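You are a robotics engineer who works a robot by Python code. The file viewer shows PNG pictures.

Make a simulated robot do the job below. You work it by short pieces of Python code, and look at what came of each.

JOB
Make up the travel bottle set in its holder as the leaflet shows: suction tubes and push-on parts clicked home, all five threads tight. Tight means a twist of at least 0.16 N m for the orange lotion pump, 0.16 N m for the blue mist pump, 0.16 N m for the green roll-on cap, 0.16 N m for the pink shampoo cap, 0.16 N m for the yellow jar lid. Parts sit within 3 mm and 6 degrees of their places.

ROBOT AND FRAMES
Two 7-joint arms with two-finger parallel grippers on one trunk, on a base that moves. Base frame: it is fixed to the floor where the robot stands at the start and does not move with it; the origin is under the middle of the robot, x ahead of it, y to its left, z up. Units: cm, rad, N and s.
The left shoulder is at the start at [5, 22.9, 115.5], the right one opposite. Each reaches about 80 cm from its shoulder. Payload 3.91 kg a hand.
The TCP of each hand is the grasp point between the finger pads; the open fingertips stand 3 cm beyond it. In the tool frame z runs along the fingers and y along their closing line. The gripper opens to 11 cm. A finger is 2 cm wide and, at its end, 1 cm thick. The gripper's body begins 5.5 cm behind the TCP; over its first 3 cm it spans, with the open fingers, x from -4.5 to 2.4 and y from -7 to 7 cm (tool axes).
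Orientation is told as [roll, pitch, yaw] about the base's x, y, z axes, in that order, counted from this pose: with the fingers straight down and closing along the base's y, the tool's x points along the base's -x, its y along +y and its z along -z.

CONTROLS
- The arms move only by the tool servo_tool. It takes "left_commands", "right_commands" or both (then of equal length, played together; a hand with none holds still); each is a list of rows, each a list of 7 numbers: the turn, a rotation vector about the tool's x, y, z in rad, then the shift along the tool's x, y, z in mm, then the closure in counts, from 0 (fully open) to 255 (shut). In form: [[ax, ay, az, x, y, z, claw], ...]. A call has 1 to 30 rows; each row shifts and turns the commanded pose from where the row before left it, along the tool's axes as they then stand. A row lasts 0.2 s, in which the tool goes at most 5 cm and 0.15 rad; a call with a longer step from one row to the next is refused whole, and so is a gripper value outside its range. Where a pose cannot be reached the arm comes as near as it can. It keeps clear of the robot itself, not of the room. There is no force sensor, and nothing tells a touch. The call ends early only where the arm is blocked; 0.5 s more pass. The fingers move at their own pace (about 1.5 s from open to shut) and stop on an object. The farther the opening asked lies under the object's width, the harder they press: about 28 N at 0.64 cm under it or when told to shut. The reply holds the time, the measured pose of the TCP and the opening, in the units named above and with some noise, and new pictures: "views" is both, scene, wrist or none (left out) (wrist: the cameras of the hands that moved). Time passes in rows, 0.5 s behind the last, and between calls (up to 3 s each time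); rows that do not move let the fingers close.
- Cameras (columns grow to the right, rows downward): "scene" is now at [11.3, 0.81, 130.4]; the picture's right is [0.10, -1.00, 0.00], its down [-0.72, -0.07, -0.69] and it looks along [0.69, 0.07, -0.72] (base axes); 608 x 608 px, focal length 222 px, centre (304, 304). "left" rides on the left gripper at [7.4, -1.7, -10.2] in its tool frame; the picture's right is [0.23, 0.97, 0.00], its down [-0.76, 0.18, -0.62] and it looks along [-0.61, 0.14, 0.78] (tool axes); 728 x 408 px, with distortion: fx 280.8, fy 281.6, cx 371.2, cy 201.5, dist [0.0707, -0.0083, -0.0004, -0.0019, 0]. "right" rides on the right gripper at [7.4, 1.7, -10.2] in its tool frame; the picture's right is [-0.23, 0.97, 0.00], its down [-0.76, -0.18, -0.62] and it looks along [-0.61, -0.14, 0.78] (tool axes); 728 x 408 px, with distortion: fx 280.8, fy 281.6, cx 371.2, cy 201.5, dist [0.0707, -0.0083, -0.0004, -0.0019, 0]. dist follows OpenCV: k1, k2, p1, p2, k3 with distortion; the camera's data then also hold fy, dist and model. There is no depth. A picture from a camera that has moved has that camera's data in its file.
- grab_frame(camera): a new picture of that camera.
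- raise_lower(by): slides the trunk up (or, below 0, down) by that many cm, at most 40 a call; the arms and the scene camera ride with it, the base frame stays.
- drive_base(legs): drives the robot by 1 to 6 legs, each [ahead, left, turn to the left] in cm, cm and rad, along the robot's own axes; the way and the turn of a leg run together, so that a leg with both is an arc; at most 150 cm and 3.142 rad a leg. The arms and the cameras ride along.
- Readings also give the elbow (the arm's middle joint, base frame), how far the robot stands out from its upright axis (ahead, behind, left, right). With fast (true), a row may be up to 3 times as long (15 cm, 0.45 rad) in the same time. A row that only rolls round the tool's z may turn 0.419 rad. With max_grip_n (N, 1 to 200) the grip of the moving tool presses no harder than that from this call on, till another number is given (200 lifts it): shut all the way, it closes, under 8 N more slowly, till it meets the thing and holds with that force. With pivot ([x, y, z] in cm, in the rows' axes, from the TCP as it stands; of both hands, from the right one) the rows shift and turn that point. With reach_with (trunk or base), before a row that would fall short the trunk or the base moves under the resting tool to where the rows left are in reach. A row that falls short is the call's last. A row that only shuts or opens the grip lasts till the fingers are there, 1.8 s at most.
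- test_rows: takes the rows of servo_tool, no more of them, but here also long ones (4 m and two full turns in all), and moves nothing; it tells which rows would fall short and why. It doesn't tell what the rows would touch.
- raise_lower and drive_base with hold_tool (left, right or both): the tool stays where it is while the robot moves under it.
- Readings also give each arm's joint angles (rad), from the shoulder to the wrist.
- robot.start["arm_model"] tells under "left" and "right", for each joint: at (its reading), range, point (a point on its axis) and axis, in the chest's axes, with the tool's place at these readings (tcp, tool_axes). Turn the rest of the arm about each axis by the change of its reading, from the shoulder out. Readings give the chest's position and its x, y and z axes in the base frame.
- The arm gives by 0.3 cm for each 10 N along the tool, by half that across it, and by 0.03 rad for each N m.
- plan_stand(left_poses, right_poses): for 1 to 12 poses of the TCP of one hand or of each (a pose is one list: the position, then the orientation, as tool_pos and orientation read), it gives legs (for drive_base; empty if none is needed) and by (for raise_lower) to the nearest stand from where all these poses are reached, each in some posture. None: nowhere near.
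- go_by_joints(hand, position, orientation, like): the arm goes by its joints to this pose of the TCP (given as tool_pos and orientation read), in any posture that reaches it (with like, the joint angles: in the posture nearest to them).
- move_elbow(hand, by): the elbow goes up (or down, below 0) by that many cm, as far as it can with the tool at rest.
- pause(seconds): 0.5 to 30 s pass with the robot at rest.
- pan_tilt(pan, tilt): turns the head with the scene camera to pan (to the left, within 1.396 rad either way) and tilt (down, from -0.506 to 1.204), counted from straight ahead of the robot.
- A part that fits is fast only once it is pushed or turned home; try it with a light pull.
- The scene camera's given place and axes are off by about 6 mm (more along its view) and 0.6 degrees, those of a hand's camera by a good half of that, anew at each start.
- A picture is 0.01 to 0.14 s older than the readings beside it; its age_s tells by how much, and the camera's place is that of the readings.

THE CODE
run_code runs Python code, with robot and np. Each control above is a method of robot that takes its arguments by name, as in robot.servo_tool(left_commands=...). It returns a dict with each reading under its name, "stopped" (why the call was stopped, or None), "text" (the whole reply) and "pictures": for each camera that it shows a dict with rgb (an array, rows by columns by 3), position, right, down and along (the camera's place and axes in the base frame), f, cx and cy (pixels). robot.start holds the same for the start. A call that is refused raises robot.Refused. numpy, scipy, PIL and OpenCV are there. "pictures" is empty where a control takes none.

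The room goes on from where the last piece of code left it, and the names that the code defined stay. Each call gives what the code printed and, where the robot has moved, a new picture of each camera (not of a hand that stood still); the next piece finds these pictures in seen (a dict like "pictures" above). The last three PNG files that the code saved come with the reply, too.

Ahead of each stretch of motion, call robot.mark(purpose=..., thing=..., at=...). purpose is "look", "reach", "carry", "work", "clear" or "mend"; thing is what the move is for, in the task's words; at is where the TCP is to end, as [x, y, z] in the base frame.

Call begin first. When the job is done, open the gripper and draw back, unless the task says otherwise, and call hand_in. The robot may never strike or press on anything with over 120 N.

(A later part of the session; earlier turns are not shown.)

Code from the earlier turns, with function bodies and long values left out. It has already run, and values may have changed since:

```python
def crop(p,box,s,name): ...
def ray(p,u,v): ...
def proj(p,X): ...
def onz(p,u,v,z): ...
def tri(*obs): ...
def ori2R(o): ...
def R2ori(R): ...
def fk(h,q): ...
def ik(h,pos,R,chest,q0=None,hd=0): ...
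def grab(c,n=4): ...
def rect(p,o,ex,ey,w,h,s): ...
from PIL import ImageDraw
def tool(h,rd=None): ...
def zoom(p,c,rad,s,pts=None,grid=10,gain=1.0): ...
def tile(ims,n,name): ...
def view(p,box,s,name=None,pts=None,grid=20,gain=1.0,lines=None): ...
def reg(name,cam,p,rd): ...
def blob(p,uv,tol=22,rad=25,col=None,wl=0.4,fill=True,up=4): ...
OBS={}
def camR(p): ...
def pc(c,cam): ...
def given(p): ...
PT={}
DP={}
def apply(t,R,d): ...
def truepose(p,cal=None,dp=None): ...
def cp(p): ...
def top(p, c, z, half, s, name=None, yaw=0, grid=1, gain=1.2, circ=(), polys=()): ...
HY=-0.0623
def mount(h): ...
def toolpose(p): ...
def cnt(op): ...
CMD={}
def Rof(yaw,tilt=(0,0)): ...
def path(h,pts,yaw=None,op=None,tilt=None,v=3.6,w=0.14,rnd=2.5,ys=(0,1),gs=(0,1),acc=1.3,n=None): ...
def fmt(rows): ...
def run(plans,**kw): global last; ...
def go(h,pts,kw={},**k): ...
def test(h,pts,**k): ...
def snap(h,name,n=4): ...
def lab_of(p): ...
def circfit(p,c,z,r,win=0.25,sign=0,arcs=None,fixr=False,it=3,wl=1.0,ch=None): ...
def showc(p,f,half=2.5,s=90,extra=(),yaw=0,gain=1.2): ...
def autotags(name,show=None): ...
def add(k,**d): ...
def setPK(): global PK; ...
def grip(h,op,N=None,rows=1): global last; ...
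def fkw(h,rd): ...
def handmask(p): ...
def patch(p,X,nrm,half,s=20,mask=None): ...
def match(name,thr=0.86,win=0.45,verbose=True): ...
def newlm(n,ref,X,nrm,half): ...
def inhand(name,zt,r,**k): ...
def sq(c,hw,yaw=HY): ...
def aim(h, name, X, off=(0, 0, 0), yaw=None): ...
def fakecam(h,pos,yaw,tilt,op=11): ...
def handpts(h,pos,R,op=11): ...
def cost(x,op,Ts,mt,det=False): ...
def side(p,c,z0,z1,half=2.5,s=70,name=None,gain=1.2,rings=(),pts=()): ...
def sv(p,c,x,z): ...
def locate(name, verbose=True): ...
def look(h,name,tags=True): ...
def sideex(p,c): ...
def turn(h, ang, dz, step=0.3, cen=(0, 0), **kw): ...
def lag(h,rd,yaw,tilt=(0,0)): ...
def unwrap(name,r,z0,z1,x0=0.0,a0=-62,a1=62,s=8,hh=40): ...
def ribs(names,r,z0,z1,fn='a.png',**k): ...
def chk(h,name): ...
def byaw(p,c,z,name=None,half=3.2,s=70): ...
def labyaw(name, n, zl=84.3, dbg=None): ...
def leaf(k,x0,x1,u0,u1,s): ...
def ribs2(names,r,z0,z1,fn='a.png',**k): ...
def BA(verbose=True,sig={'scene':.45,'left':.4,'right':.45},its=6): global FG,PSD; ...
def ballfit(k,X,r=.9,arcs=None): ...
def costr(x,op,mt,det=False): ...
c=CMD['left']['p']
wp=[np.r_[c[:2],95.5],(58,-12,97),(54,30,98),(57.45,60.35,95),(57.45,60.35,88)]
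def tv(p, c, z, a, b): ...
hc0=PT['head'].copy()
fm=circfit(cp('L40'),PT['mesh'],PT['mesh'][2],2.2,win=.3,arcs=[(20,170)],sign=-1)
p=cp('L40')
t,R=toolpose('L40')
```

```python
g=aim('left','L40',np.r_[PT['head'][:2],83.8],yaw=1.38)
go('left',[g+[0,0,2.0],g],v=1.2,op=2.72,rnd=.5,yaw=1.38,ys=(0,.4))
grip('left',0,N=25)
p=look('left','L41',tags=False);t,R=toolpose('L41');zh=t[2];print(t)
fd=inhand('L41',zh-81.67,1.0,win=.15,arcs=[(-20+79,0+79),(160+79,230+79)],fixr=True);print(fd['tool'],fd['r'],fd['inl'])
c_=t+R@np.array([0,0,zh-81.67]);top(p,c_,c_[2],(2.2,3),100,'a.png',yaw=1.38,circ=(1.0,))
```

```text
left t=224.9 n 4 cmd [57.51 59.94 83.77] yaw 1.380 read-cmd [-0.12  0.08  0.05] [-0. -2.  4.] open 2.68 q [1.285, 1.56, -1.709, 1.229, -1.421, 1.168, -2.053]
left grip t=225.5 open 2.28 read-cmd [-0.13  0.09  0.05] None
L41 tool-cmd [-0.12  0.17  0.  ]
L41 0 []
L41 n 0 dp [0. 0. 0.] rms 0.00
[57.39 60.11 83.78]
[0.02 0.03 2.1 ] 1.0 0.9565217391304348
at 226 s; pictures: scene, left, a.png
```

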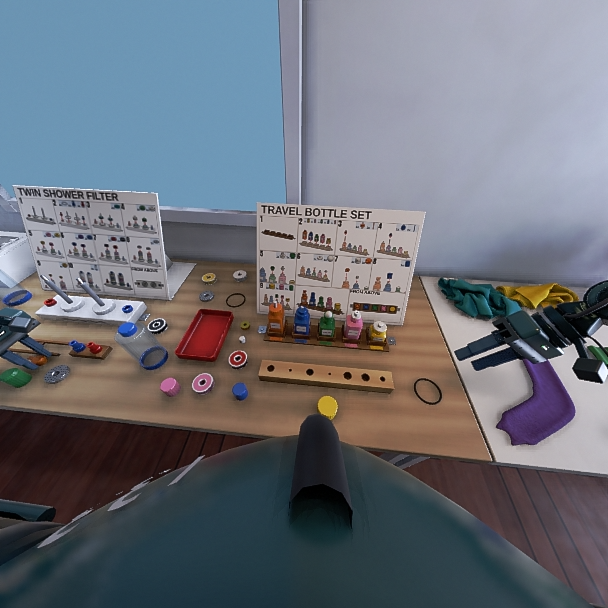

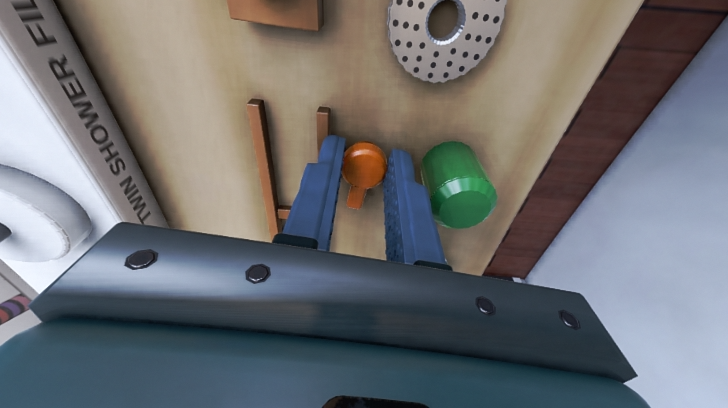

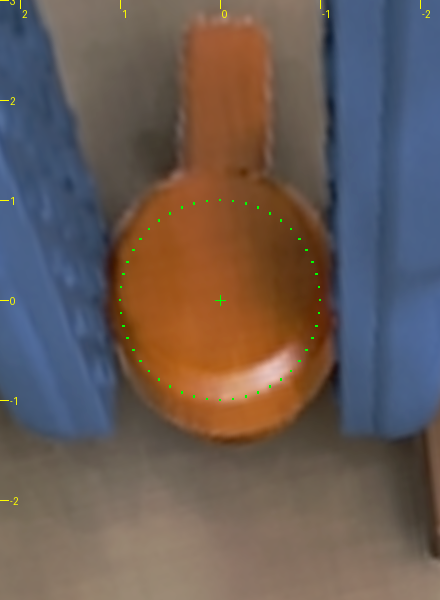

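```python
held=np.array([-.2,0,0]);hs=zh-80.08;YF=np.pi+HY
SO=np.array([69.33,4.13,92.0])
g=aim('left','L41',SO+[0,0,hs+2.3],off=held,yaw=YF)
c=CMD['left']['p'];wp=[np.r_[c[:2],92],(58,42,99.5),np.r_[g[:2],100],g]
robot.mark(purpose='carry',thing='orange pump head',at=[69.5,4.1,94.8])
test('left',wp,yaw=YF,ys=(.1,.92),rnd=1.2)
go('left',wp,yaw=YF,ys=(.1,.92),rnd=1.2)
p=look('left','L42');q=look('right','R80')
t,R=toolpose('L42');print(t,R.T@(SO-t))
tile([top(p,SO,92.0,2,110,yaw=YF,circ=(.4,)),top(p,SO,90.0,2,110,yaw=YF,circ=(.4,1.5)),side(q,SO,89,96,2,65,gain=1.1,pts=[SO,t+R@(held+[0,0,hs])])],3,'a.png')
```

```text
22 every row is in reach
left t=230.3 n 22 cmd [69.65  3.94 97.99] yaw 3.079 read-cmd [0.04 0.07 0.07] [ 3. -4.  4.] open 2.28 q [1.539, 0.508, -1.47, 1.607, -1.6, 1.658, 1.105]
L42 tool-cmd [0.02 0.03 0.03]
L42 []
L42 4 ['nut', 'pink', 'oringR']
L42 n 4 dp [ 0.07  0.06 -0.04] rms 0.22
R80 tool-cmd [-0.29  0.07  0.51]
R80 [('tagG', [-0.7, 0.2]), ('tagB', [-0.8, 0.2])]
R80 16 []
R80 n 18 dp [-0.01  0.04  0.04] rms 0.06
[69.75  4.03 97.98] [-0.46 -0.06  5.98]
at 230 s; pictures: scene, left, a.png
```

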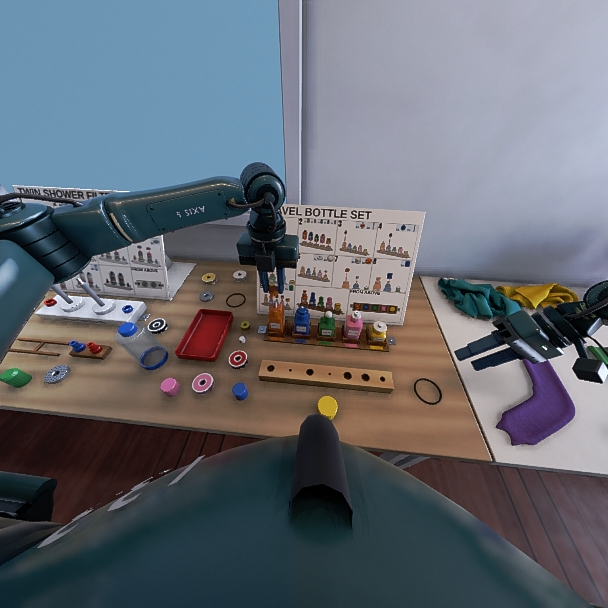

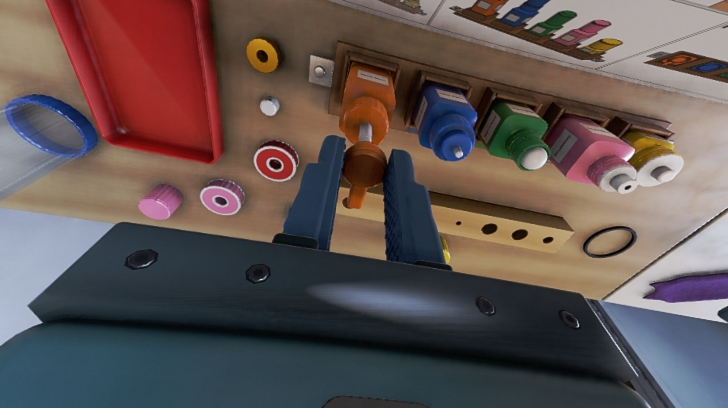

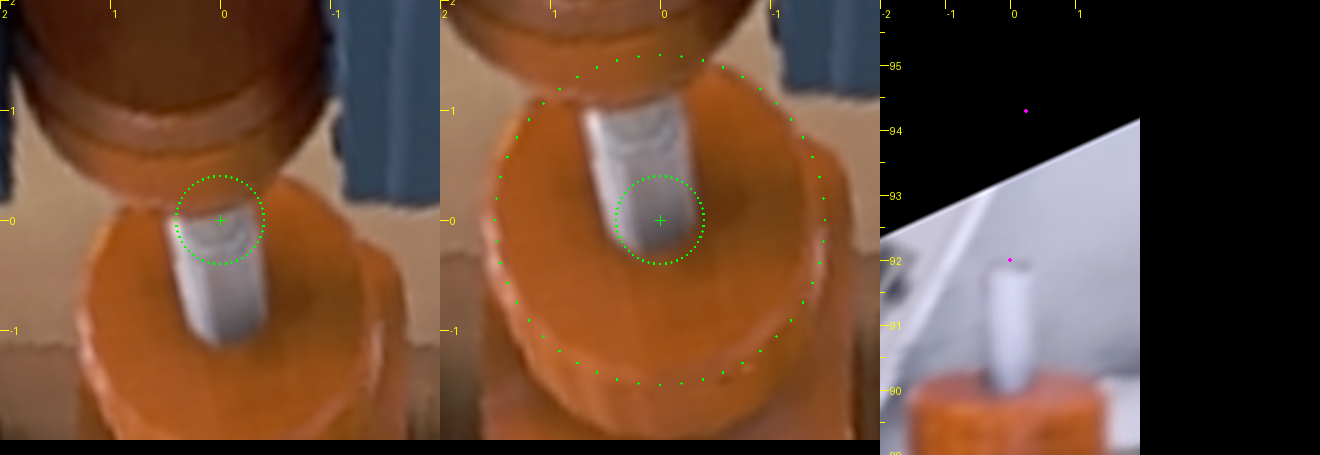

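```python
SO=np.array([69.27,4.08,92.0])
d=R@np.array([-.32,0,0]);d[2]=0;c=CMD['left']['p']+d
go('left',[c+[0,0,-1.9]],v=.7,acc=.4)
p=look('left','L43');q=look('right','R81')
t,R=toolpose('L43');print(t,R.T@(SO-t))
tile([top(p,SO,90.0,2,110,yaw=YF,circ=(.4,1.5)),side(q,SO,90,94,2,110,gain=1.0,pts=[SO,t+R@(held+[0,0,hs])])],3,'a.png')
```

```text
left t=231.5 n 4 cmd [69.33  3.96 96.09] yaw 3.079 read-cmd [ 0.04 -0.02  0.04] [ 3. -4.  2.] open 2.28 q [1.508, 0.517, -1.485, 1.628, -1.628, 1.627, 1.115]
L43 tool-cmd [-0.01  0.02  0.03]
L43 []
L43 3 ['nut', 'pink', 'oringR']
L43 n 3 dp [0.04 0.06 0.01] rms 0.08
R81 tool-cmd [-0.29  0.07  0.5 ]
R81 [('tagG', [-0.8, 0.3]), ('tagB', [-0.8, 0.2])]
R81 16 []
R81 n 18 dp [-0.01  0.03  0.04] rms 0.06
[69.38  4.05 96.12] [-0.13 -0.01  4.12]
at 231 s; pictures: scene, left, a.png
```

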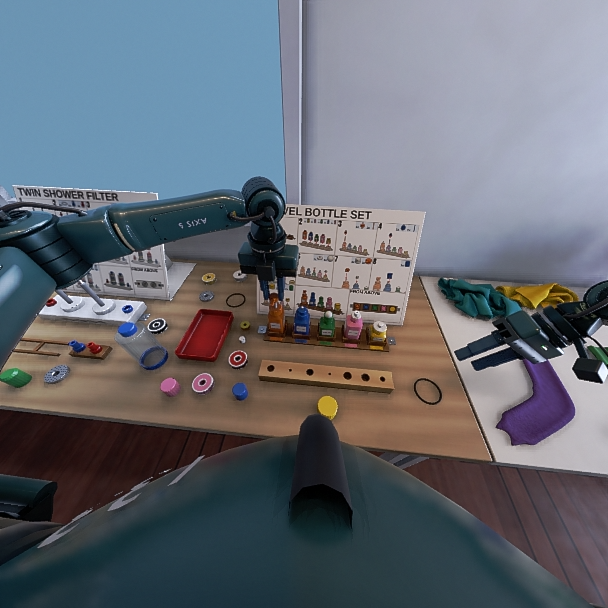

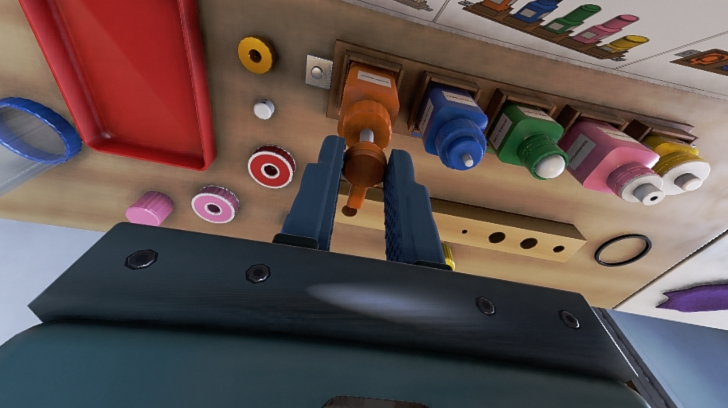

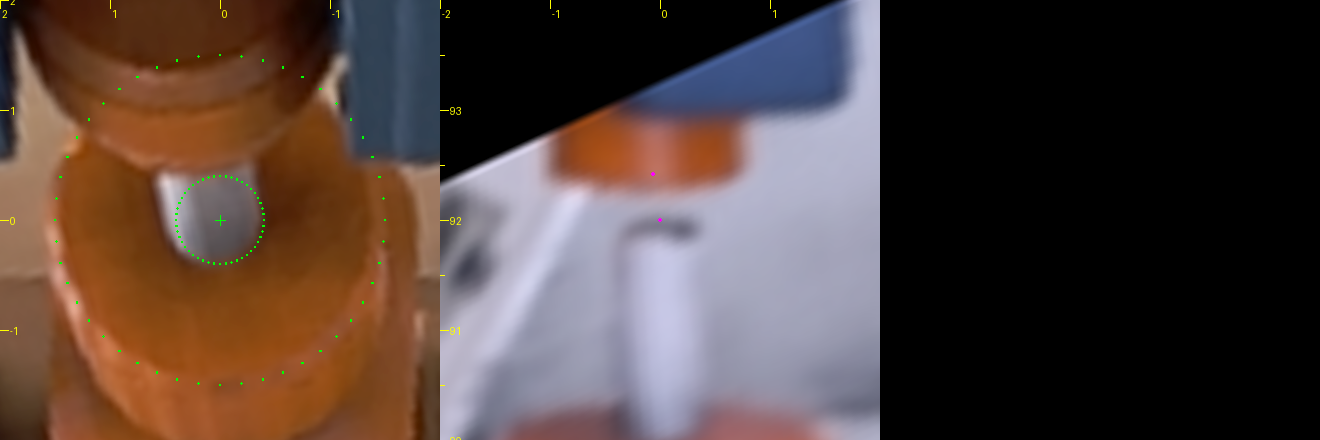

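```python
robot.mark(purpose='work',thing='orange pump head',at=[69.47,4.07,94.9])
c=CMD['left']['p']+[.09,-.02,0]
go('left',[c+[0,0,-.2],c+[0,0,-1.82]],v=.3,acc=.2,rnd=.1)
p=look('left','L44');q=look('right','R82')
t,R=toolpose('L44');print(t,R.T@(SO-t),'depth',92-(t[2]-hs),R2ori(R))
tile([view(p,(325,95,405,215),4),side(q,SO,89,94,2,96,gain=1.0,pts=[SO,t+R@(held+[0,0,hs])])],3,'a.png')
```

```text
left t=233.3 n 8 cmd [69.42  3.94 94.27] yaw 3.079 read-cmd [ 0.03 -0.05  0.65] [-4. -4.  4.] open 2.28 q [1.485, 0.511, -1.496, 1.614, -1.644, 1.604, 1.107]
L44 tool-cmd [ 0.01 -0.01  0.57]
L44 []
L44 3 ['nut', 'pink', 'oringR']
L44 n 3 dp [ 0.07  0.04 -0.  ] rms 0.07
R82 tool-cmd [-0.34  0.13  0.63]
R82 [('tagG', [0.7, 0.3]), ('tagB', [0.7, 0.3])]
R82 15 []
R82 n 17 dp [-0.02  0.01 -0.05] rms 0.06
[69.51  3.98 94.83] [-0.26 -0.1   2.83] depth 0.8644706624102412 [0.   0.   3.08]
at 233 s; pictures: scene, left, a.png
```

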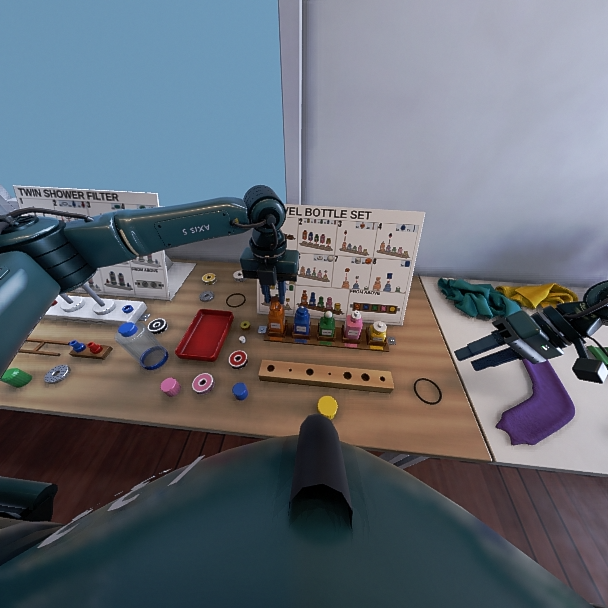

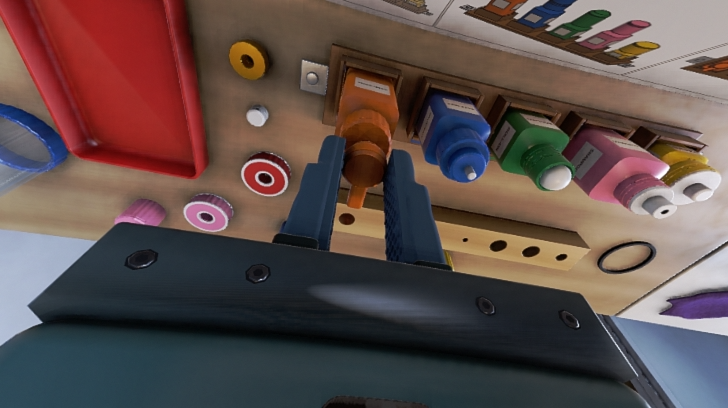

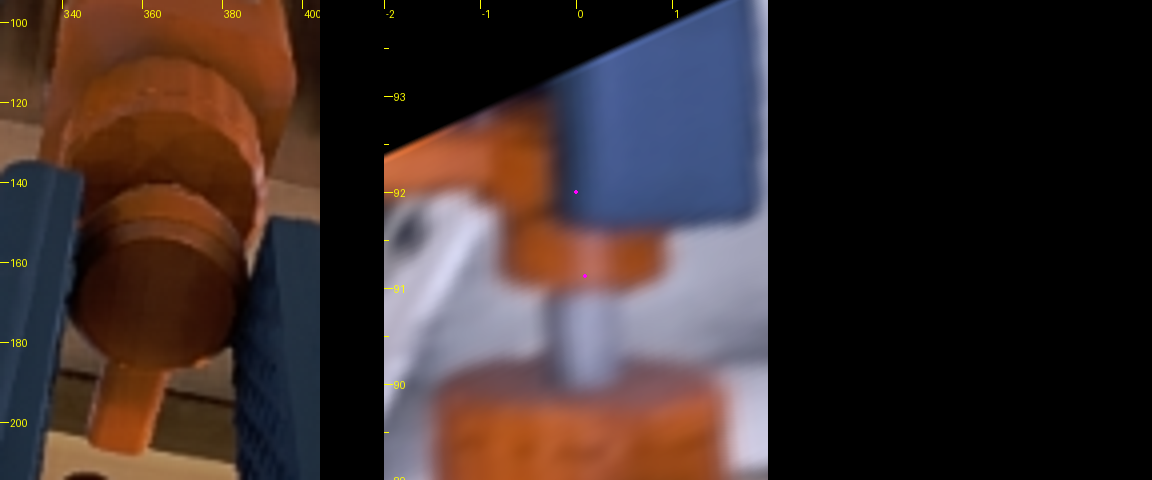

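```python
c=CMD['left']['p']
go('left',[c+[0,0,1.0]],v=.6,acc=.4)
p=look('left','L45');q=look('right','R83');t,R=toolpose('L45');print(t,labyaw('L45','O'),labyaw('L45','B'),labyaw('L45','G'))
tile([view(cp('L44'),(325,55,405,215),3),view(p,(325,55,405,215),3),side(q,SO,89,94,2,96,gain=1.0,pts=[SO,t+R@(held+[0,0,hs])])],3,'a.png')
```

```text
left t=234.1 n 3 cmd [69.42  3.94 95.27] yaw 3.079 read-cmd [ 0.06  0.06 -0.1 ] [-0. -1.  3.] open 2.28 q [1.492, 0.511, -1.491, 1.618, -1.637, 1.614, 1.11]
L45 tool-cmd [-0.02  0.17 -0.08]
L45 []
L45 3 ['nut', 'pink', 'oringR']
L45 n 3 dp [ 0.06 -0.06  0.02] rms 0.11
R83 tool-cmd [-0.26  0.07  0.61]
R83 [('tagG', [-0.4, 0.8]), ('tagB', [-0.6, 0.8])]
R83 16 []
R83 n 18 dp [-0.05  0.03  0.  ] rms 0.06
[69.47  4.04 95.21] [-1.  -0.8] [  1.2 -30.9] [0.5 2.6]
at 234 s; pictures: scene, left, a.png
```

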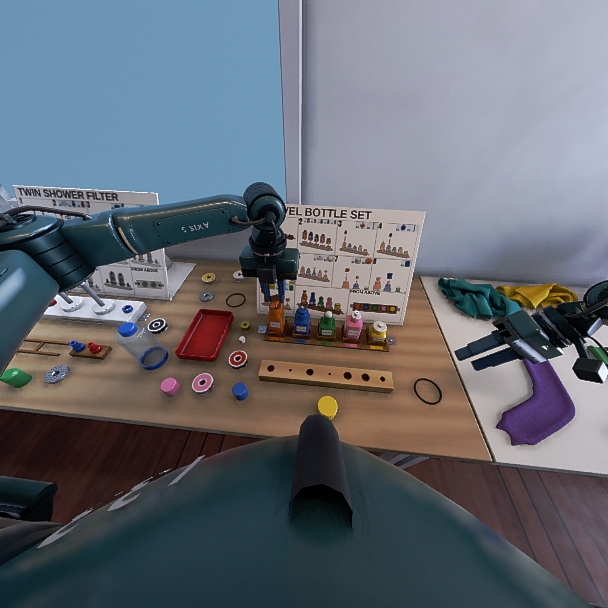

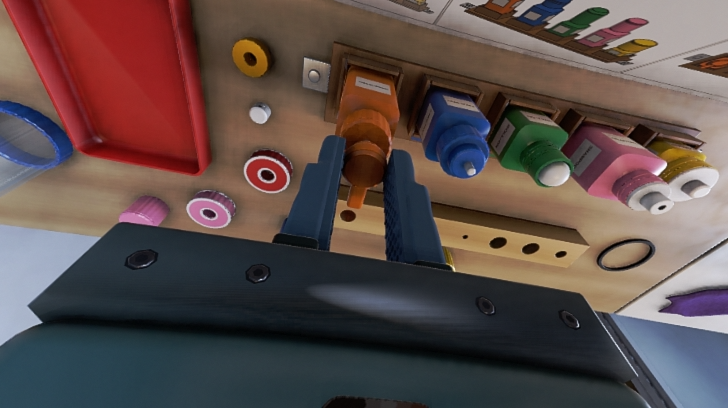

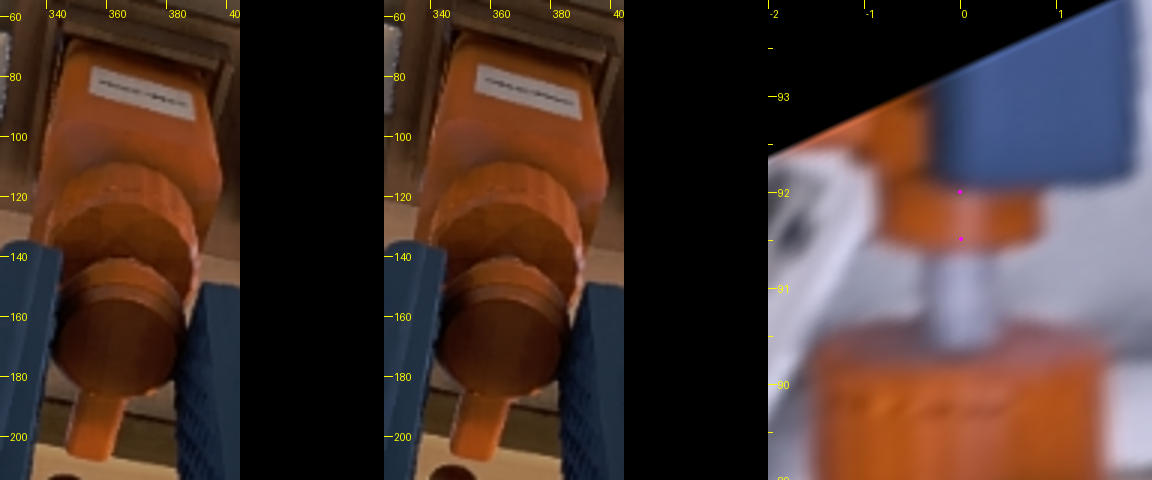

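```python
c=CMD['left']['p']
go('left',[c+[0,-.03,-.45]],v=.6,acc=.4)
robot.mark(purpose='clear',thing='orange pump head',at=[69.4,4.1,97])
grip('left',3.1)
ims=[]
for k in('L45','R35','R30','R34','R26','R28','R61','L6','L7','L0','L1','R16'):
    p=cp(k);d=p['position']-PT['btn'];az=np.degrees(np.arctan2(d[1],d[0]));im=side(p,PT['btn'],79,82.5,1.2,90,gain=1.0);ImageDraw.Draw(im).text((60,300),'%s az %d el %d'%(k,az,np.degrees(np.arcsin(d[2]/np.linalg.norm(d)))),fill='cyan');ims.append(im)
tile(ims,6,'a.png')
```

```text
left t=234.9 n 2 cmd [69.42  3.91 94.82] yaw 3.079 read-cmd [0.14 0.21 0.17] [-2. -1.  3.] open 2.28 q [1.485, 0.511, -1.494, 1.616, -1.642, 1.607, 1.108]
left grip t=235.4 open 3.08 read-cmd [0.01 0.11 0.07] None
at 235 s; pictures: scene, left, a.png
```

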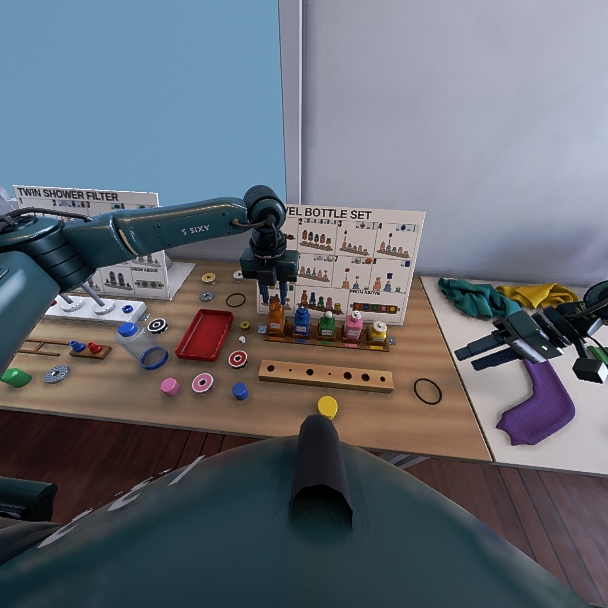

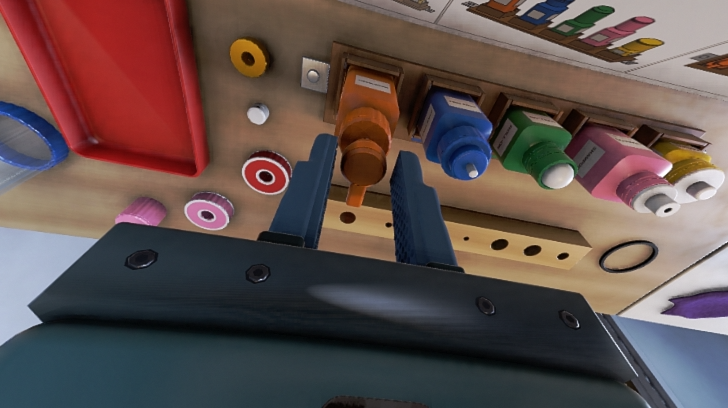

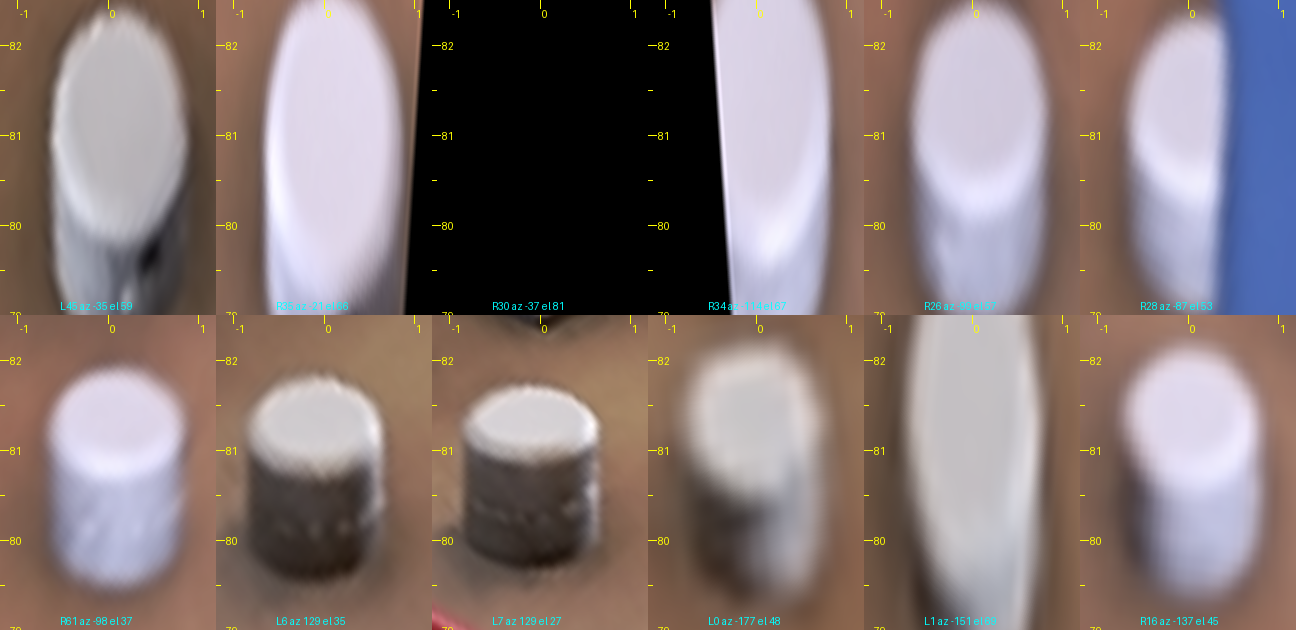

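```python
robot.mark(purpose='reach',thing='white spray button',at=[65.58,13.06,83.4])
c=CMD['left']['p'];wp=[np.r_[c[:2],97.6],(65.58,13.0,97),(65.58,13.0,86.8)]
go('left',wp,yaw=2.5,op=2.3,ys=(.1,.55),gs=(.2,1),rnd=.9)
p=look('left','L46')
f=circfit(p,PT['btn'],PT['btn'][2],.66,win=.12,arcs=[(40,250)]);print(f['c'],f['r'],f['inl'],PT['btn'])
t,R=toolpose('L46');print(t,R.T@(f['c']-t))
tile([showc(p,f,1.4,160,yaw=2.5),view(p,(335,95,400,160),7)],2,'a.png')
```

```text
left t=238.2 n 12 cmd [65.58 13.   86.8 ] yaw 2.500 read-cmd [-0.12  0.16  0.17] [-2. -2.  5.] open 2.27 q [1.335, 0.82, -1.571, 1.852, -1.777, 1.447, 0.475]
L46 tool-cmd [-0.13  0.15  0.08]
L46 []
L46 0 []
L46 n 0 dp [0. 0. 0.] rms 0.00
[65.65 13.04 81.28] 0.7572972286460221 1.0 [65.58 13.07 81.28]
[65.45 13.15 86.88] [ 0.21 -0.03  5.6 ]
at 238 s; pictures: scene, left, a.png
```

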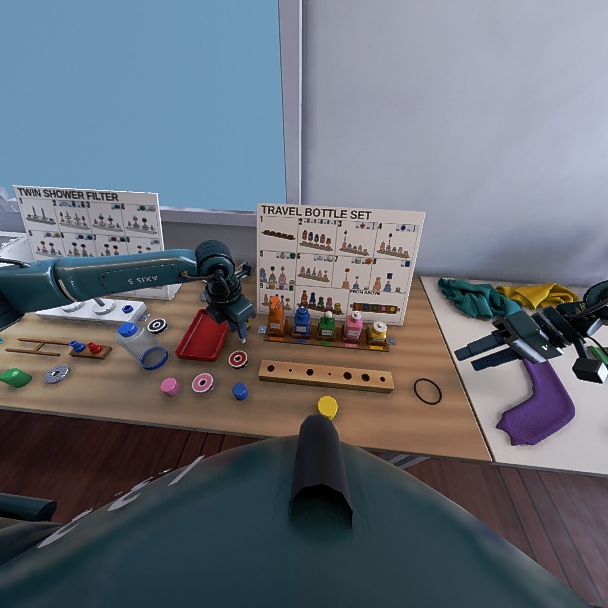

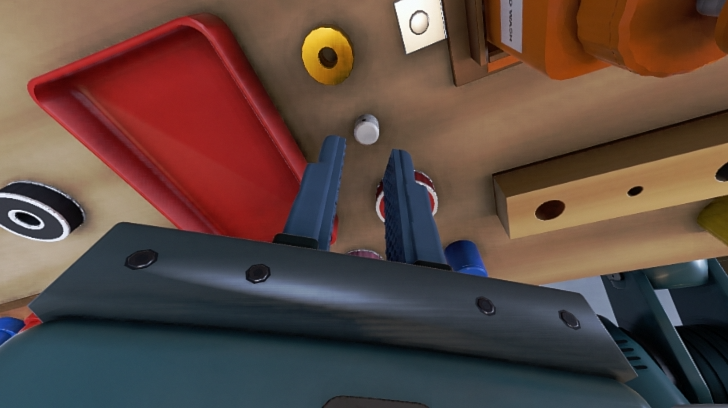

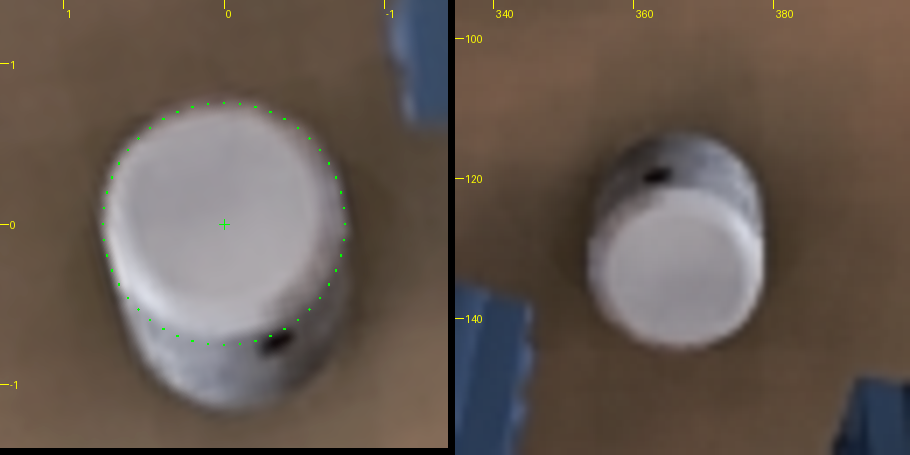

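```python
f=circfit(p,PT['btn'],81.15,.75,win=.1,arcs=[(40,250)]);B0=f['c'];print(B0,f['r'])
def dotaz(p,uv,c,r=.75):
    o,d=ray(p,*uv);a=d[:2]@d[:2];oc=o[:2]-c[:2];b=oc@d[:2];s=(-b-np.sqrt(b*b-a*(oc@oc-r*r)))/a;X=o+s*d;return np.arctan2(X[1]-c[1],X[0]-c[0]),X[2]
az,zz=dotaz(p,(363.4,119.6),B0);print(np.degrees(az),zz)
g=aim('left','L46',np.r_[B0[:2],83.5])
go('left',[g+[0,0,1.5],g],v=1.2,rnd=.5,op=2.0)
grip('left',0,N=25)
p=look('left','L47',tags=False);t,R=toolpose('L47');zt_=t[2];print(t)
c_=t+R@np.array([0,0,zt_-81.15]);fd=inhand('L47',zt_-81.15,.75,win=.12,arcs=[(143-45,143+45)],fixr=True);print(fd['tool'],fd['inl'])
tile([top(p,c_,c_[2],1.4,160,yaw=2.5,circ=(.75,)),view(p,(335,125,400,190),7,gain=1.3)],2,'a.png')
```

```text
[65.6  13.06 81.15] 0.7638852941282471
-11.46463458898537 80.98165112182899
left t=239.4 n 3 cmd [65.74 12.91 83.42] yaw 2.500 read-cmd [-0.14  0.05  0.05] [-1. -1.  5.] open 1.97 q [1.278, 0.794, -1.597, 1.803, -1.829, 1.389, 0.466]
left grip t=240.2 open 1.39 read-cmd [-0.14  0.05  0.05] None
L47 tool-cmd [-0.08  0.07  0.11]
L47 0 []
L47 n 0 dp [0. 0. 0.] rms 0.00
[65.66 12.99 83.53]
[-0.16  0.02  2.38] 0.9130434782608695
at 240 s; pictures: scene, left, a.png
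```

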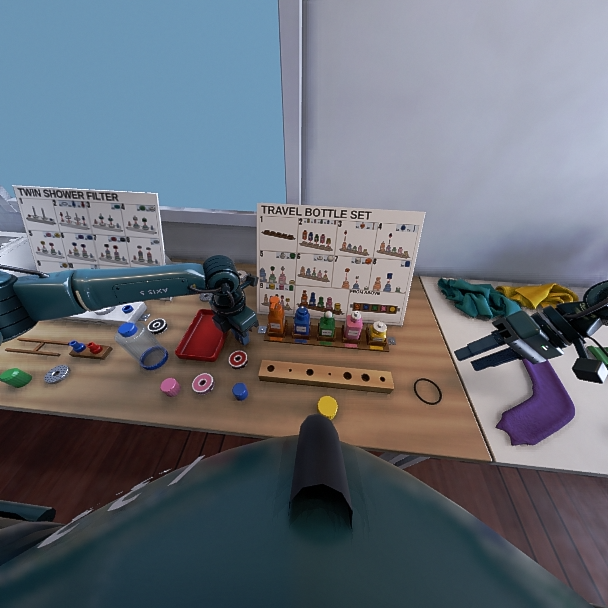

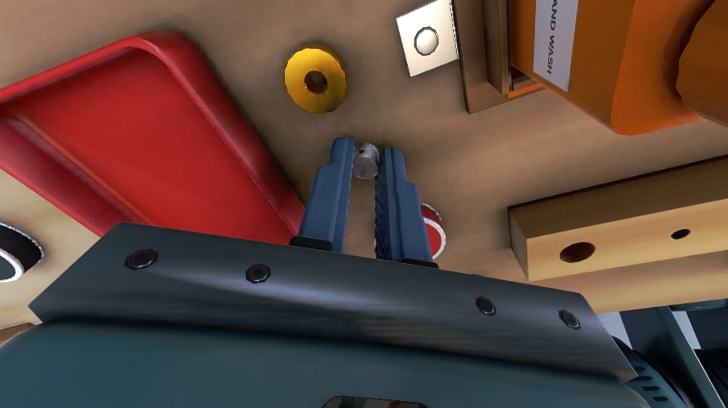

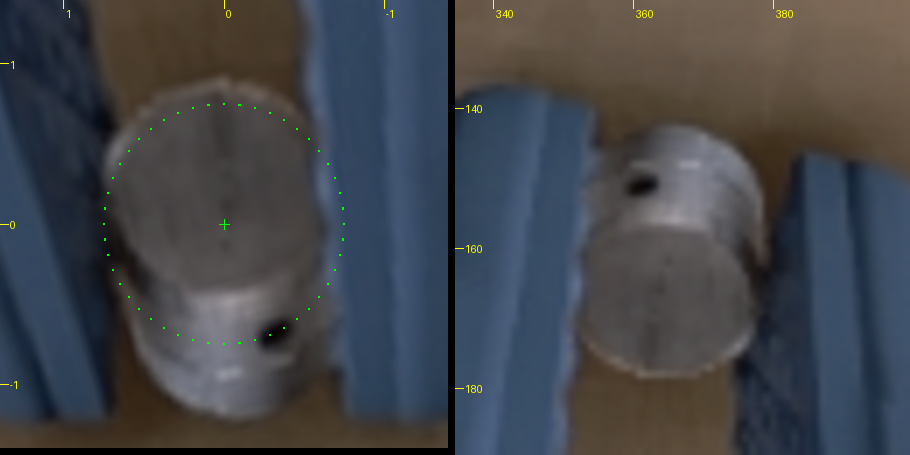

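```python
pL=cp('L47');print(toolpose('L47'))
pR=chk('right','R84')
tile([view(pL,(320,110,430,200),6),side(pR,PT['nB'],87,93,half=3,s=90)],2,'a.png')
```

```text
(array([65.66, 12.99, 83.53]), array([[ 0.8 , -0.59,  0.  ],
       [-0.59, -0.8 , -0.  ],
       [ 0.  , -0.  , -1.  ]]))
R84 tool-cmd [-0.27  0.09  0.58]
R84 16 []
R84 n 16 dp [-0.02  0.03  0.01] rms 0.06
   tool [ 56.7  -38.37  91.59] lag [597.2  -3.6 -12. ]
at 240 s; pictures: a.png
```

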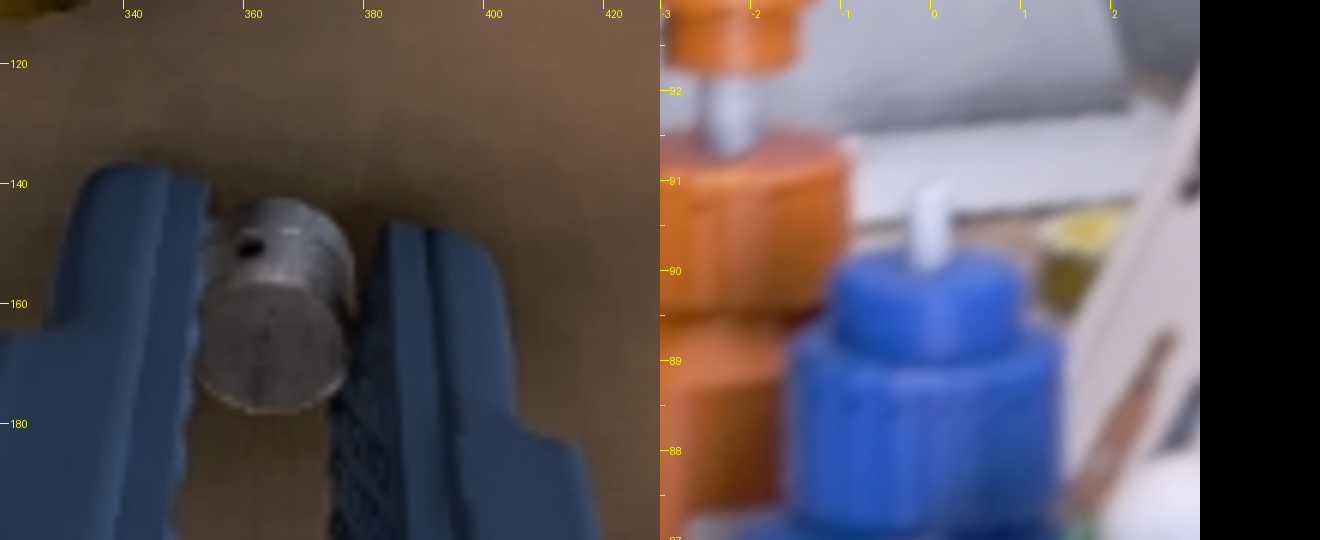

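```python
f=inhand('L47',83.53-81.3,.75,x0=-.16,win=.15);print(f['c'],f['r'],f['inl'],f['tool'])
az,z=dotaz(pL,(360.6,150.2),f['c'],.75);print(np.degrees(az),z)
az,z=dotaz(pL,(361.3,151),f['c'],.75);print(np.degrees(az),z)
dy=(np.pi+HY)-az-2*np.pi;print(dy,2.5+dy)
test('left',[[65.74,12.91,98.0],[68.9,-2.5,98.0],[68.9,-2.5,95.3]],yaw=2.5+dy,ys=(.1,.9))
showc(pL,f,half=1.5,s=160).save('a.png')
```

```text
[65.53 13.05 81.3 ] 0.6659193154047864 0.7666666666666667 [-0.15  0.03  2.23]
-8.38286730587047 80.74923926612371
-11.488958739638703 80.8502979479899
-3.00337249595732 -0.5033724959573198
29 every row is in reach
at 240 s; pictures: scene, a.png
```

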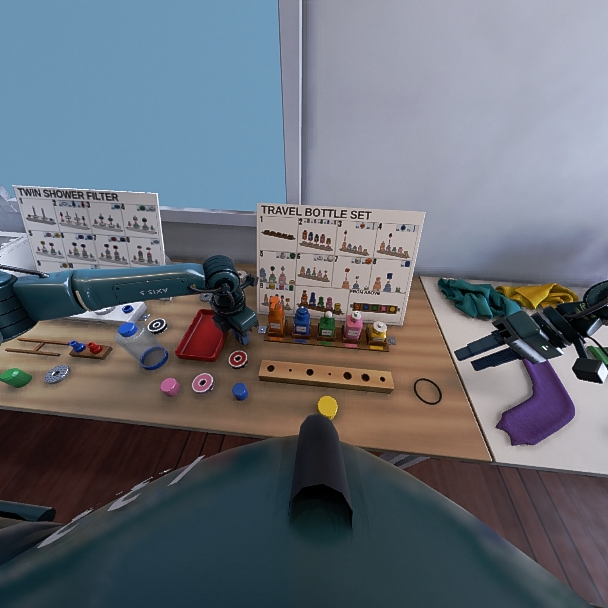

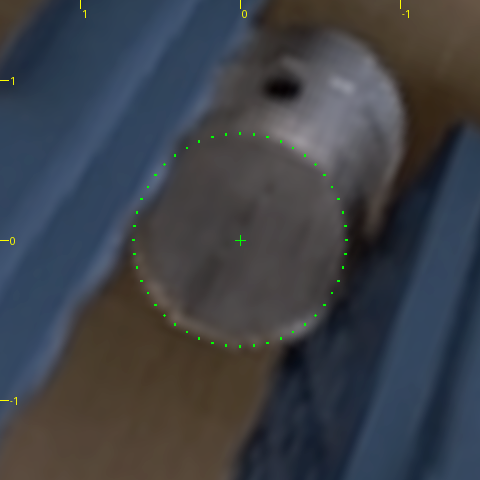

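```python
held=np.array([-.15,0.02,0]);YB=-0.52
ST=np.array([68.87,-2.5,90.95])
tg=np.r_[ST[:2],95.1]-Rof(YB)@held
robot.mark(purpose='carry',thing='white spray button',at=[float(tg[0]),float(tg[1]),93.7])
go('left',[[65.74,12.91,98.2],[tg[0],tg[1],98.2],tg],yaw=YB,ys=(.08,.92))
pL=look('left','L48');pR=chk('right','R85')
print(toolpose('L48'))
tile([view(pL,(300,80,440,210),5),side(pR,ST,88.5,95,half=3.2,s=100)],2,'a.png')
```

```text
left t=246.3 n 28 cmd [68.73 -2.44 95.1 ] yaw -0.520 read-cmd [-0.02  0.01  0.08] [-3. -7.  7.] open 1.39 q [1.532, 0.335, -1.55, 1.525, -1.613, 1.574, -2.4]
L48 tool-cmd [ 0.   -0.02 -0.05]
L48 [('tagY', [-1.0, -0.3]), ('tagG', [-1.1, -0.4]), ('tagB', [-1.1, -0.5])]
L48 9 ['nut', 'oringB']
L48 n 12 dp [0.05 0.06 0.03] rms 0.08
R85 tool-cmd [-0.27  0.07  0.56]
R85 16 []
R85 n 16 dp [-0.02  0.02  0.01] rms 0.07
   tool [ 56.71 -38.4   91.57] lag [596.8  -4.1 -13.9]
(array([68.78, -2.4 , 95.08]), array([[-0.87,  0.49,  0.01],
       [ 0.49,  0.87, -0.  ],
       [-0.01,  0.  , -1.  ]]))
at 246 s; pictures: scene, left, a.png
```

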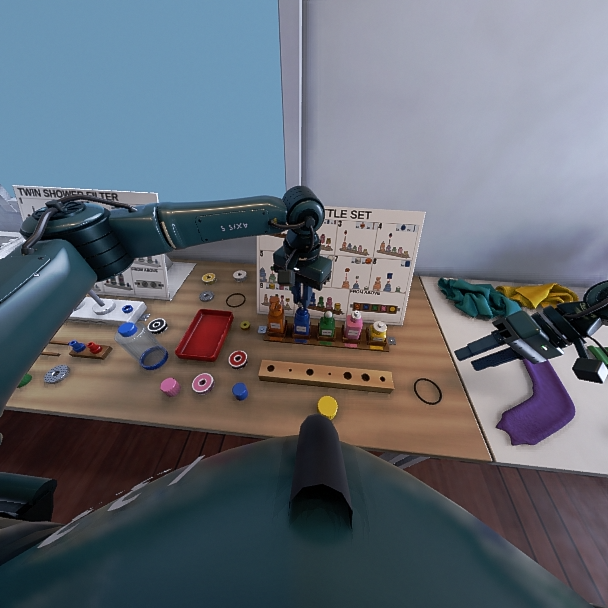

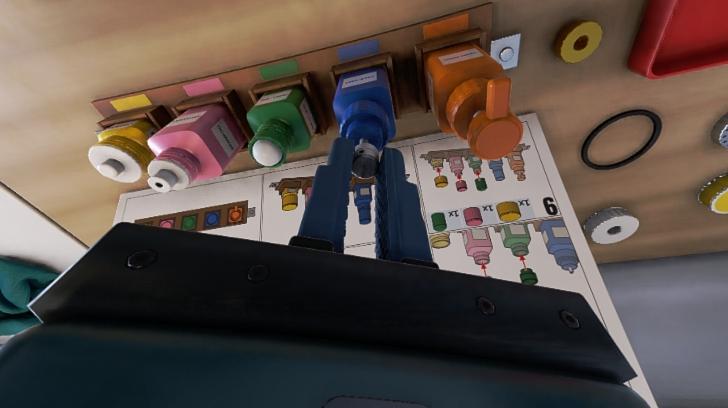

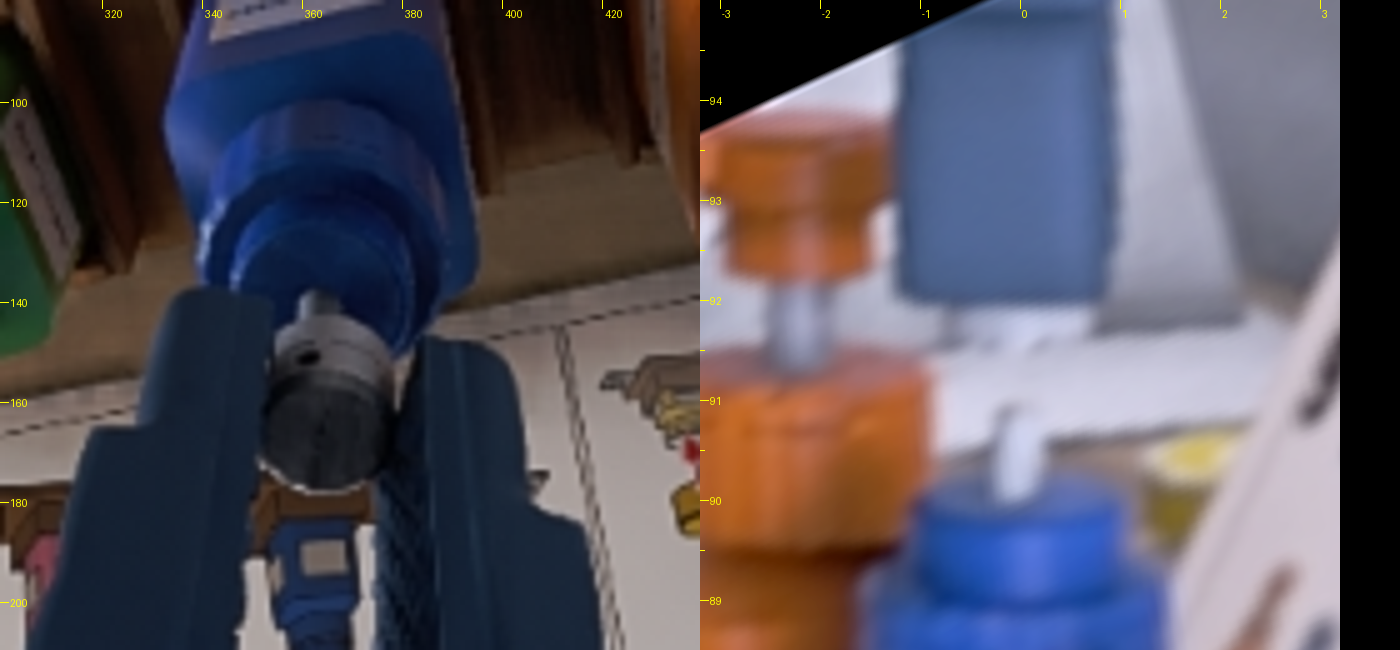

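```python
t,R=toolpose('L48')
f=inhand('L48',2.23,.67,x0=-.15,win=.12);print(f['c'],f['r'],f['inl'],f['tool'])
fb=circfit(pL,ST,90.05,.95,win=.2,arcs=[(70,240)]);print(fb['c'],fb['r'],fb['inl'])
fc=circfit(pL,ST,89.15,1.33,win=.2,arcs=[(70,240)]);print(fc['c'],fc['r'],fc['inl'])
print(np.degrees(dotaz(pL,(361.3,150.8),f['c'],.75)[0]),np.degrees(np.pi+HY))
bc=f['c']
tile([side(pL,bc,88.5,93.5,half=2,s=130,rings=[(.23,90.05,ST),(.75,91.7,bc),(.95,90.05,ST)]),side(pR,ST,88.5,93.5,half=2,s=130,rings=[(.23,90.95,ST),(.75,91.7,bc),(.95,90.05,ST)],gain=.5)],2,'a.png')
```

```text
[68.89 -2.46 92.85] 0.6311030160426259 0.7222222222222222 [-0.11 -0.    2.23]
[68.81 -2.45 90.05] 1.0399857902866227 0.6744186046511628
[68.89 -2.55 89.15] 1.4350774271022426 0.9069767441860465
173.7564016729981 176.43047293633498
at 246 s; pictures: a.png
```

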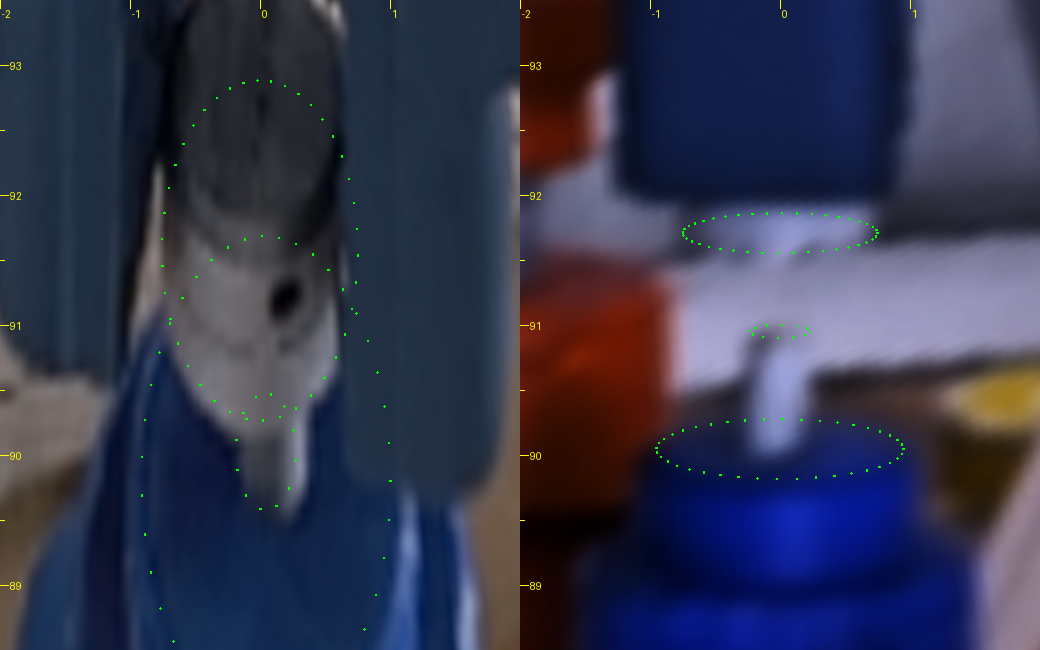

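```python
def dotc(p,uv):
    g=p['rgb'].astype(float).mean(2);x0,y0=int(round(uv[0])),int(round(uv[1]));w=g[y0-3:y0+4,x0-3:x0+4]
    th=np.percentile(w,45);m=np.clip(th-w,0,None)**1.5;Y,X=np.mgrid[y0-3:y0+4,x0-3:x0+4];return np.array([(m*X).sum(),(m*Y).sum()])/m.sum()
for nm in ['L47','L48']:
    p=cp(nm);t,R=toolpose(nm);uv=dotc(p,(361,151));print(nm,uv,p['position'])
    for off in [(-.15,.03),(-.11,0),(-.13,-.03)]:
        c=t+R@np.r_[off,2.23];az,z=dotaz(p,uv,c,.72);print(off,np.degrees(az).round(1),'tool-rel',np.degrees(az-np.arctan2(R[1,0],R[0,0])).round(1),(t[2]-z).round(2))
t,R=toolpose('L47');c=t+R@np.array([-.13,0,2.23])
tile([side(cp('L47'),c,78,82.5,half=1.2,s=200,gain=1.5),side(pL,bc,89.5,94,half=1.2,s=200,gain=1.5)],2,'a.png')
```

```text
L47 [360.9  150.92] [72.44  9.59 93.69]
(-0.15, 0.03) -8.7 tool-rel 27.8 2.77
(-0.11, 0) -10.7 tool-rel 25.8 2.67
(-0.13, -0.03) -13.4 tool-rel 23.1 2.68
L48 [361.03 151.49] [ 61.55   0.17 105.17]
(-0.15, 0.03) 177.6 tool-rel 27.1 2.7
(-0.11, 0) 175.6 tool-rel 25.0 2.61
(-0.13, -0.03) 172.9 tool-rel 22.4 2.62
at 246 s; pictures: a.png
```

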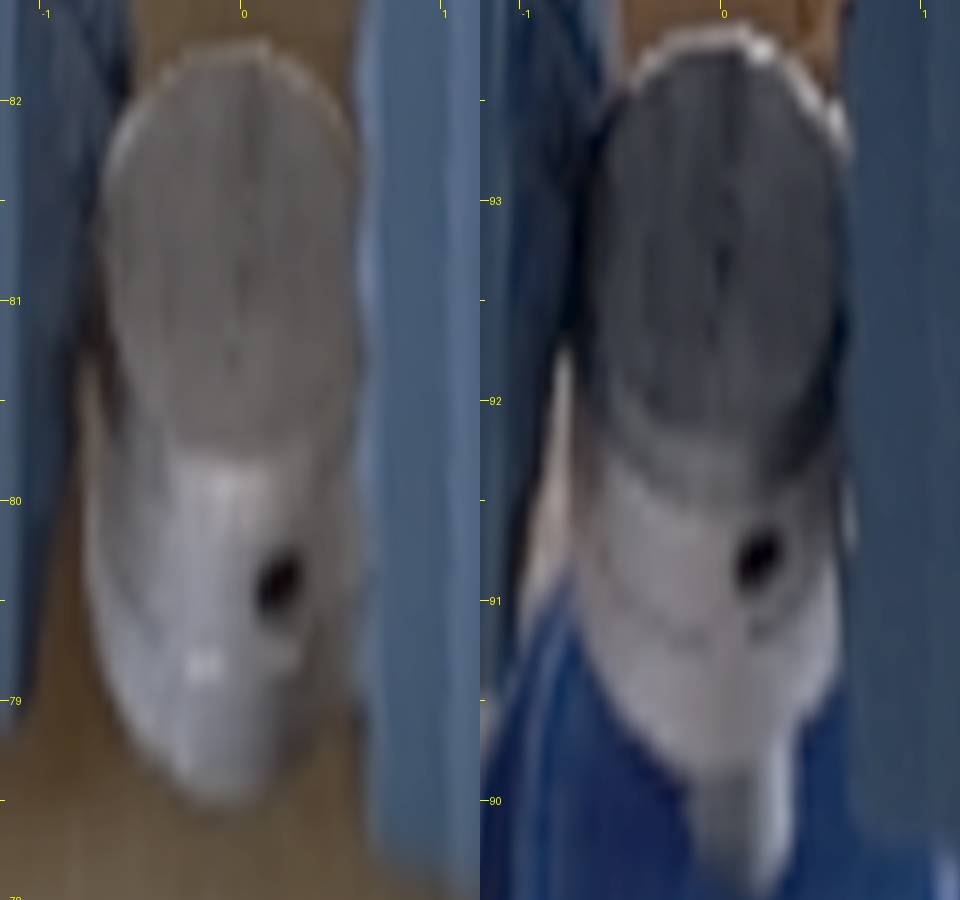

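```python
c0=CMD['left']['p'].copy();pb=c0+np.array([-.05,-.16,0])
go('left',[[pb[0],pb[1],94.7],[pb[0],pb[1],94.0]],yaw=-0.53,v=.4,acc=.4,rnd=.1)
pL=chk('left','L49');pR=chk('right','R86')
t,R=toolpose('L49');bc=t+R@np.array([-.13,0.04,2.23])
tile([side(pL,bc,87.5,92.5,half=2,s=130),side(pR,ST,88.5,93.5,half=2,s=130,gain=.8)],2,'a.png')
```

```text
left t=247.2 n 3 cmd [68.68 -2.6  94.  ] yaw -0.530 read-cmd [ 0.03  0.14 -0.01] [-2.  3.  6.] open 1.39 q [1.515, 0.33, -1.559, 1.515, -1.621, 1.56, -2.412]
L49 tool-cmd [ 0.07  0.11 -0.01]
L49 8 ['nut', 'oringB']
L49 n 8 dp [-0.   -0.03  0.02] rms 0.11
   tool [68.75 -2.52 94.01] lag [-2.1  1.5  7.3]
R86 tool-cmd [-0.27  0.09  0.59]
R86 16 []
R86 n 16 dp [-0.03  0.03  0.  ] rms 0.06
   tool [ 56.7  -38.37  91.59] lag [597.1  -2.6 -11.7]
at 247 s; pictures: scene, left, a.png
```

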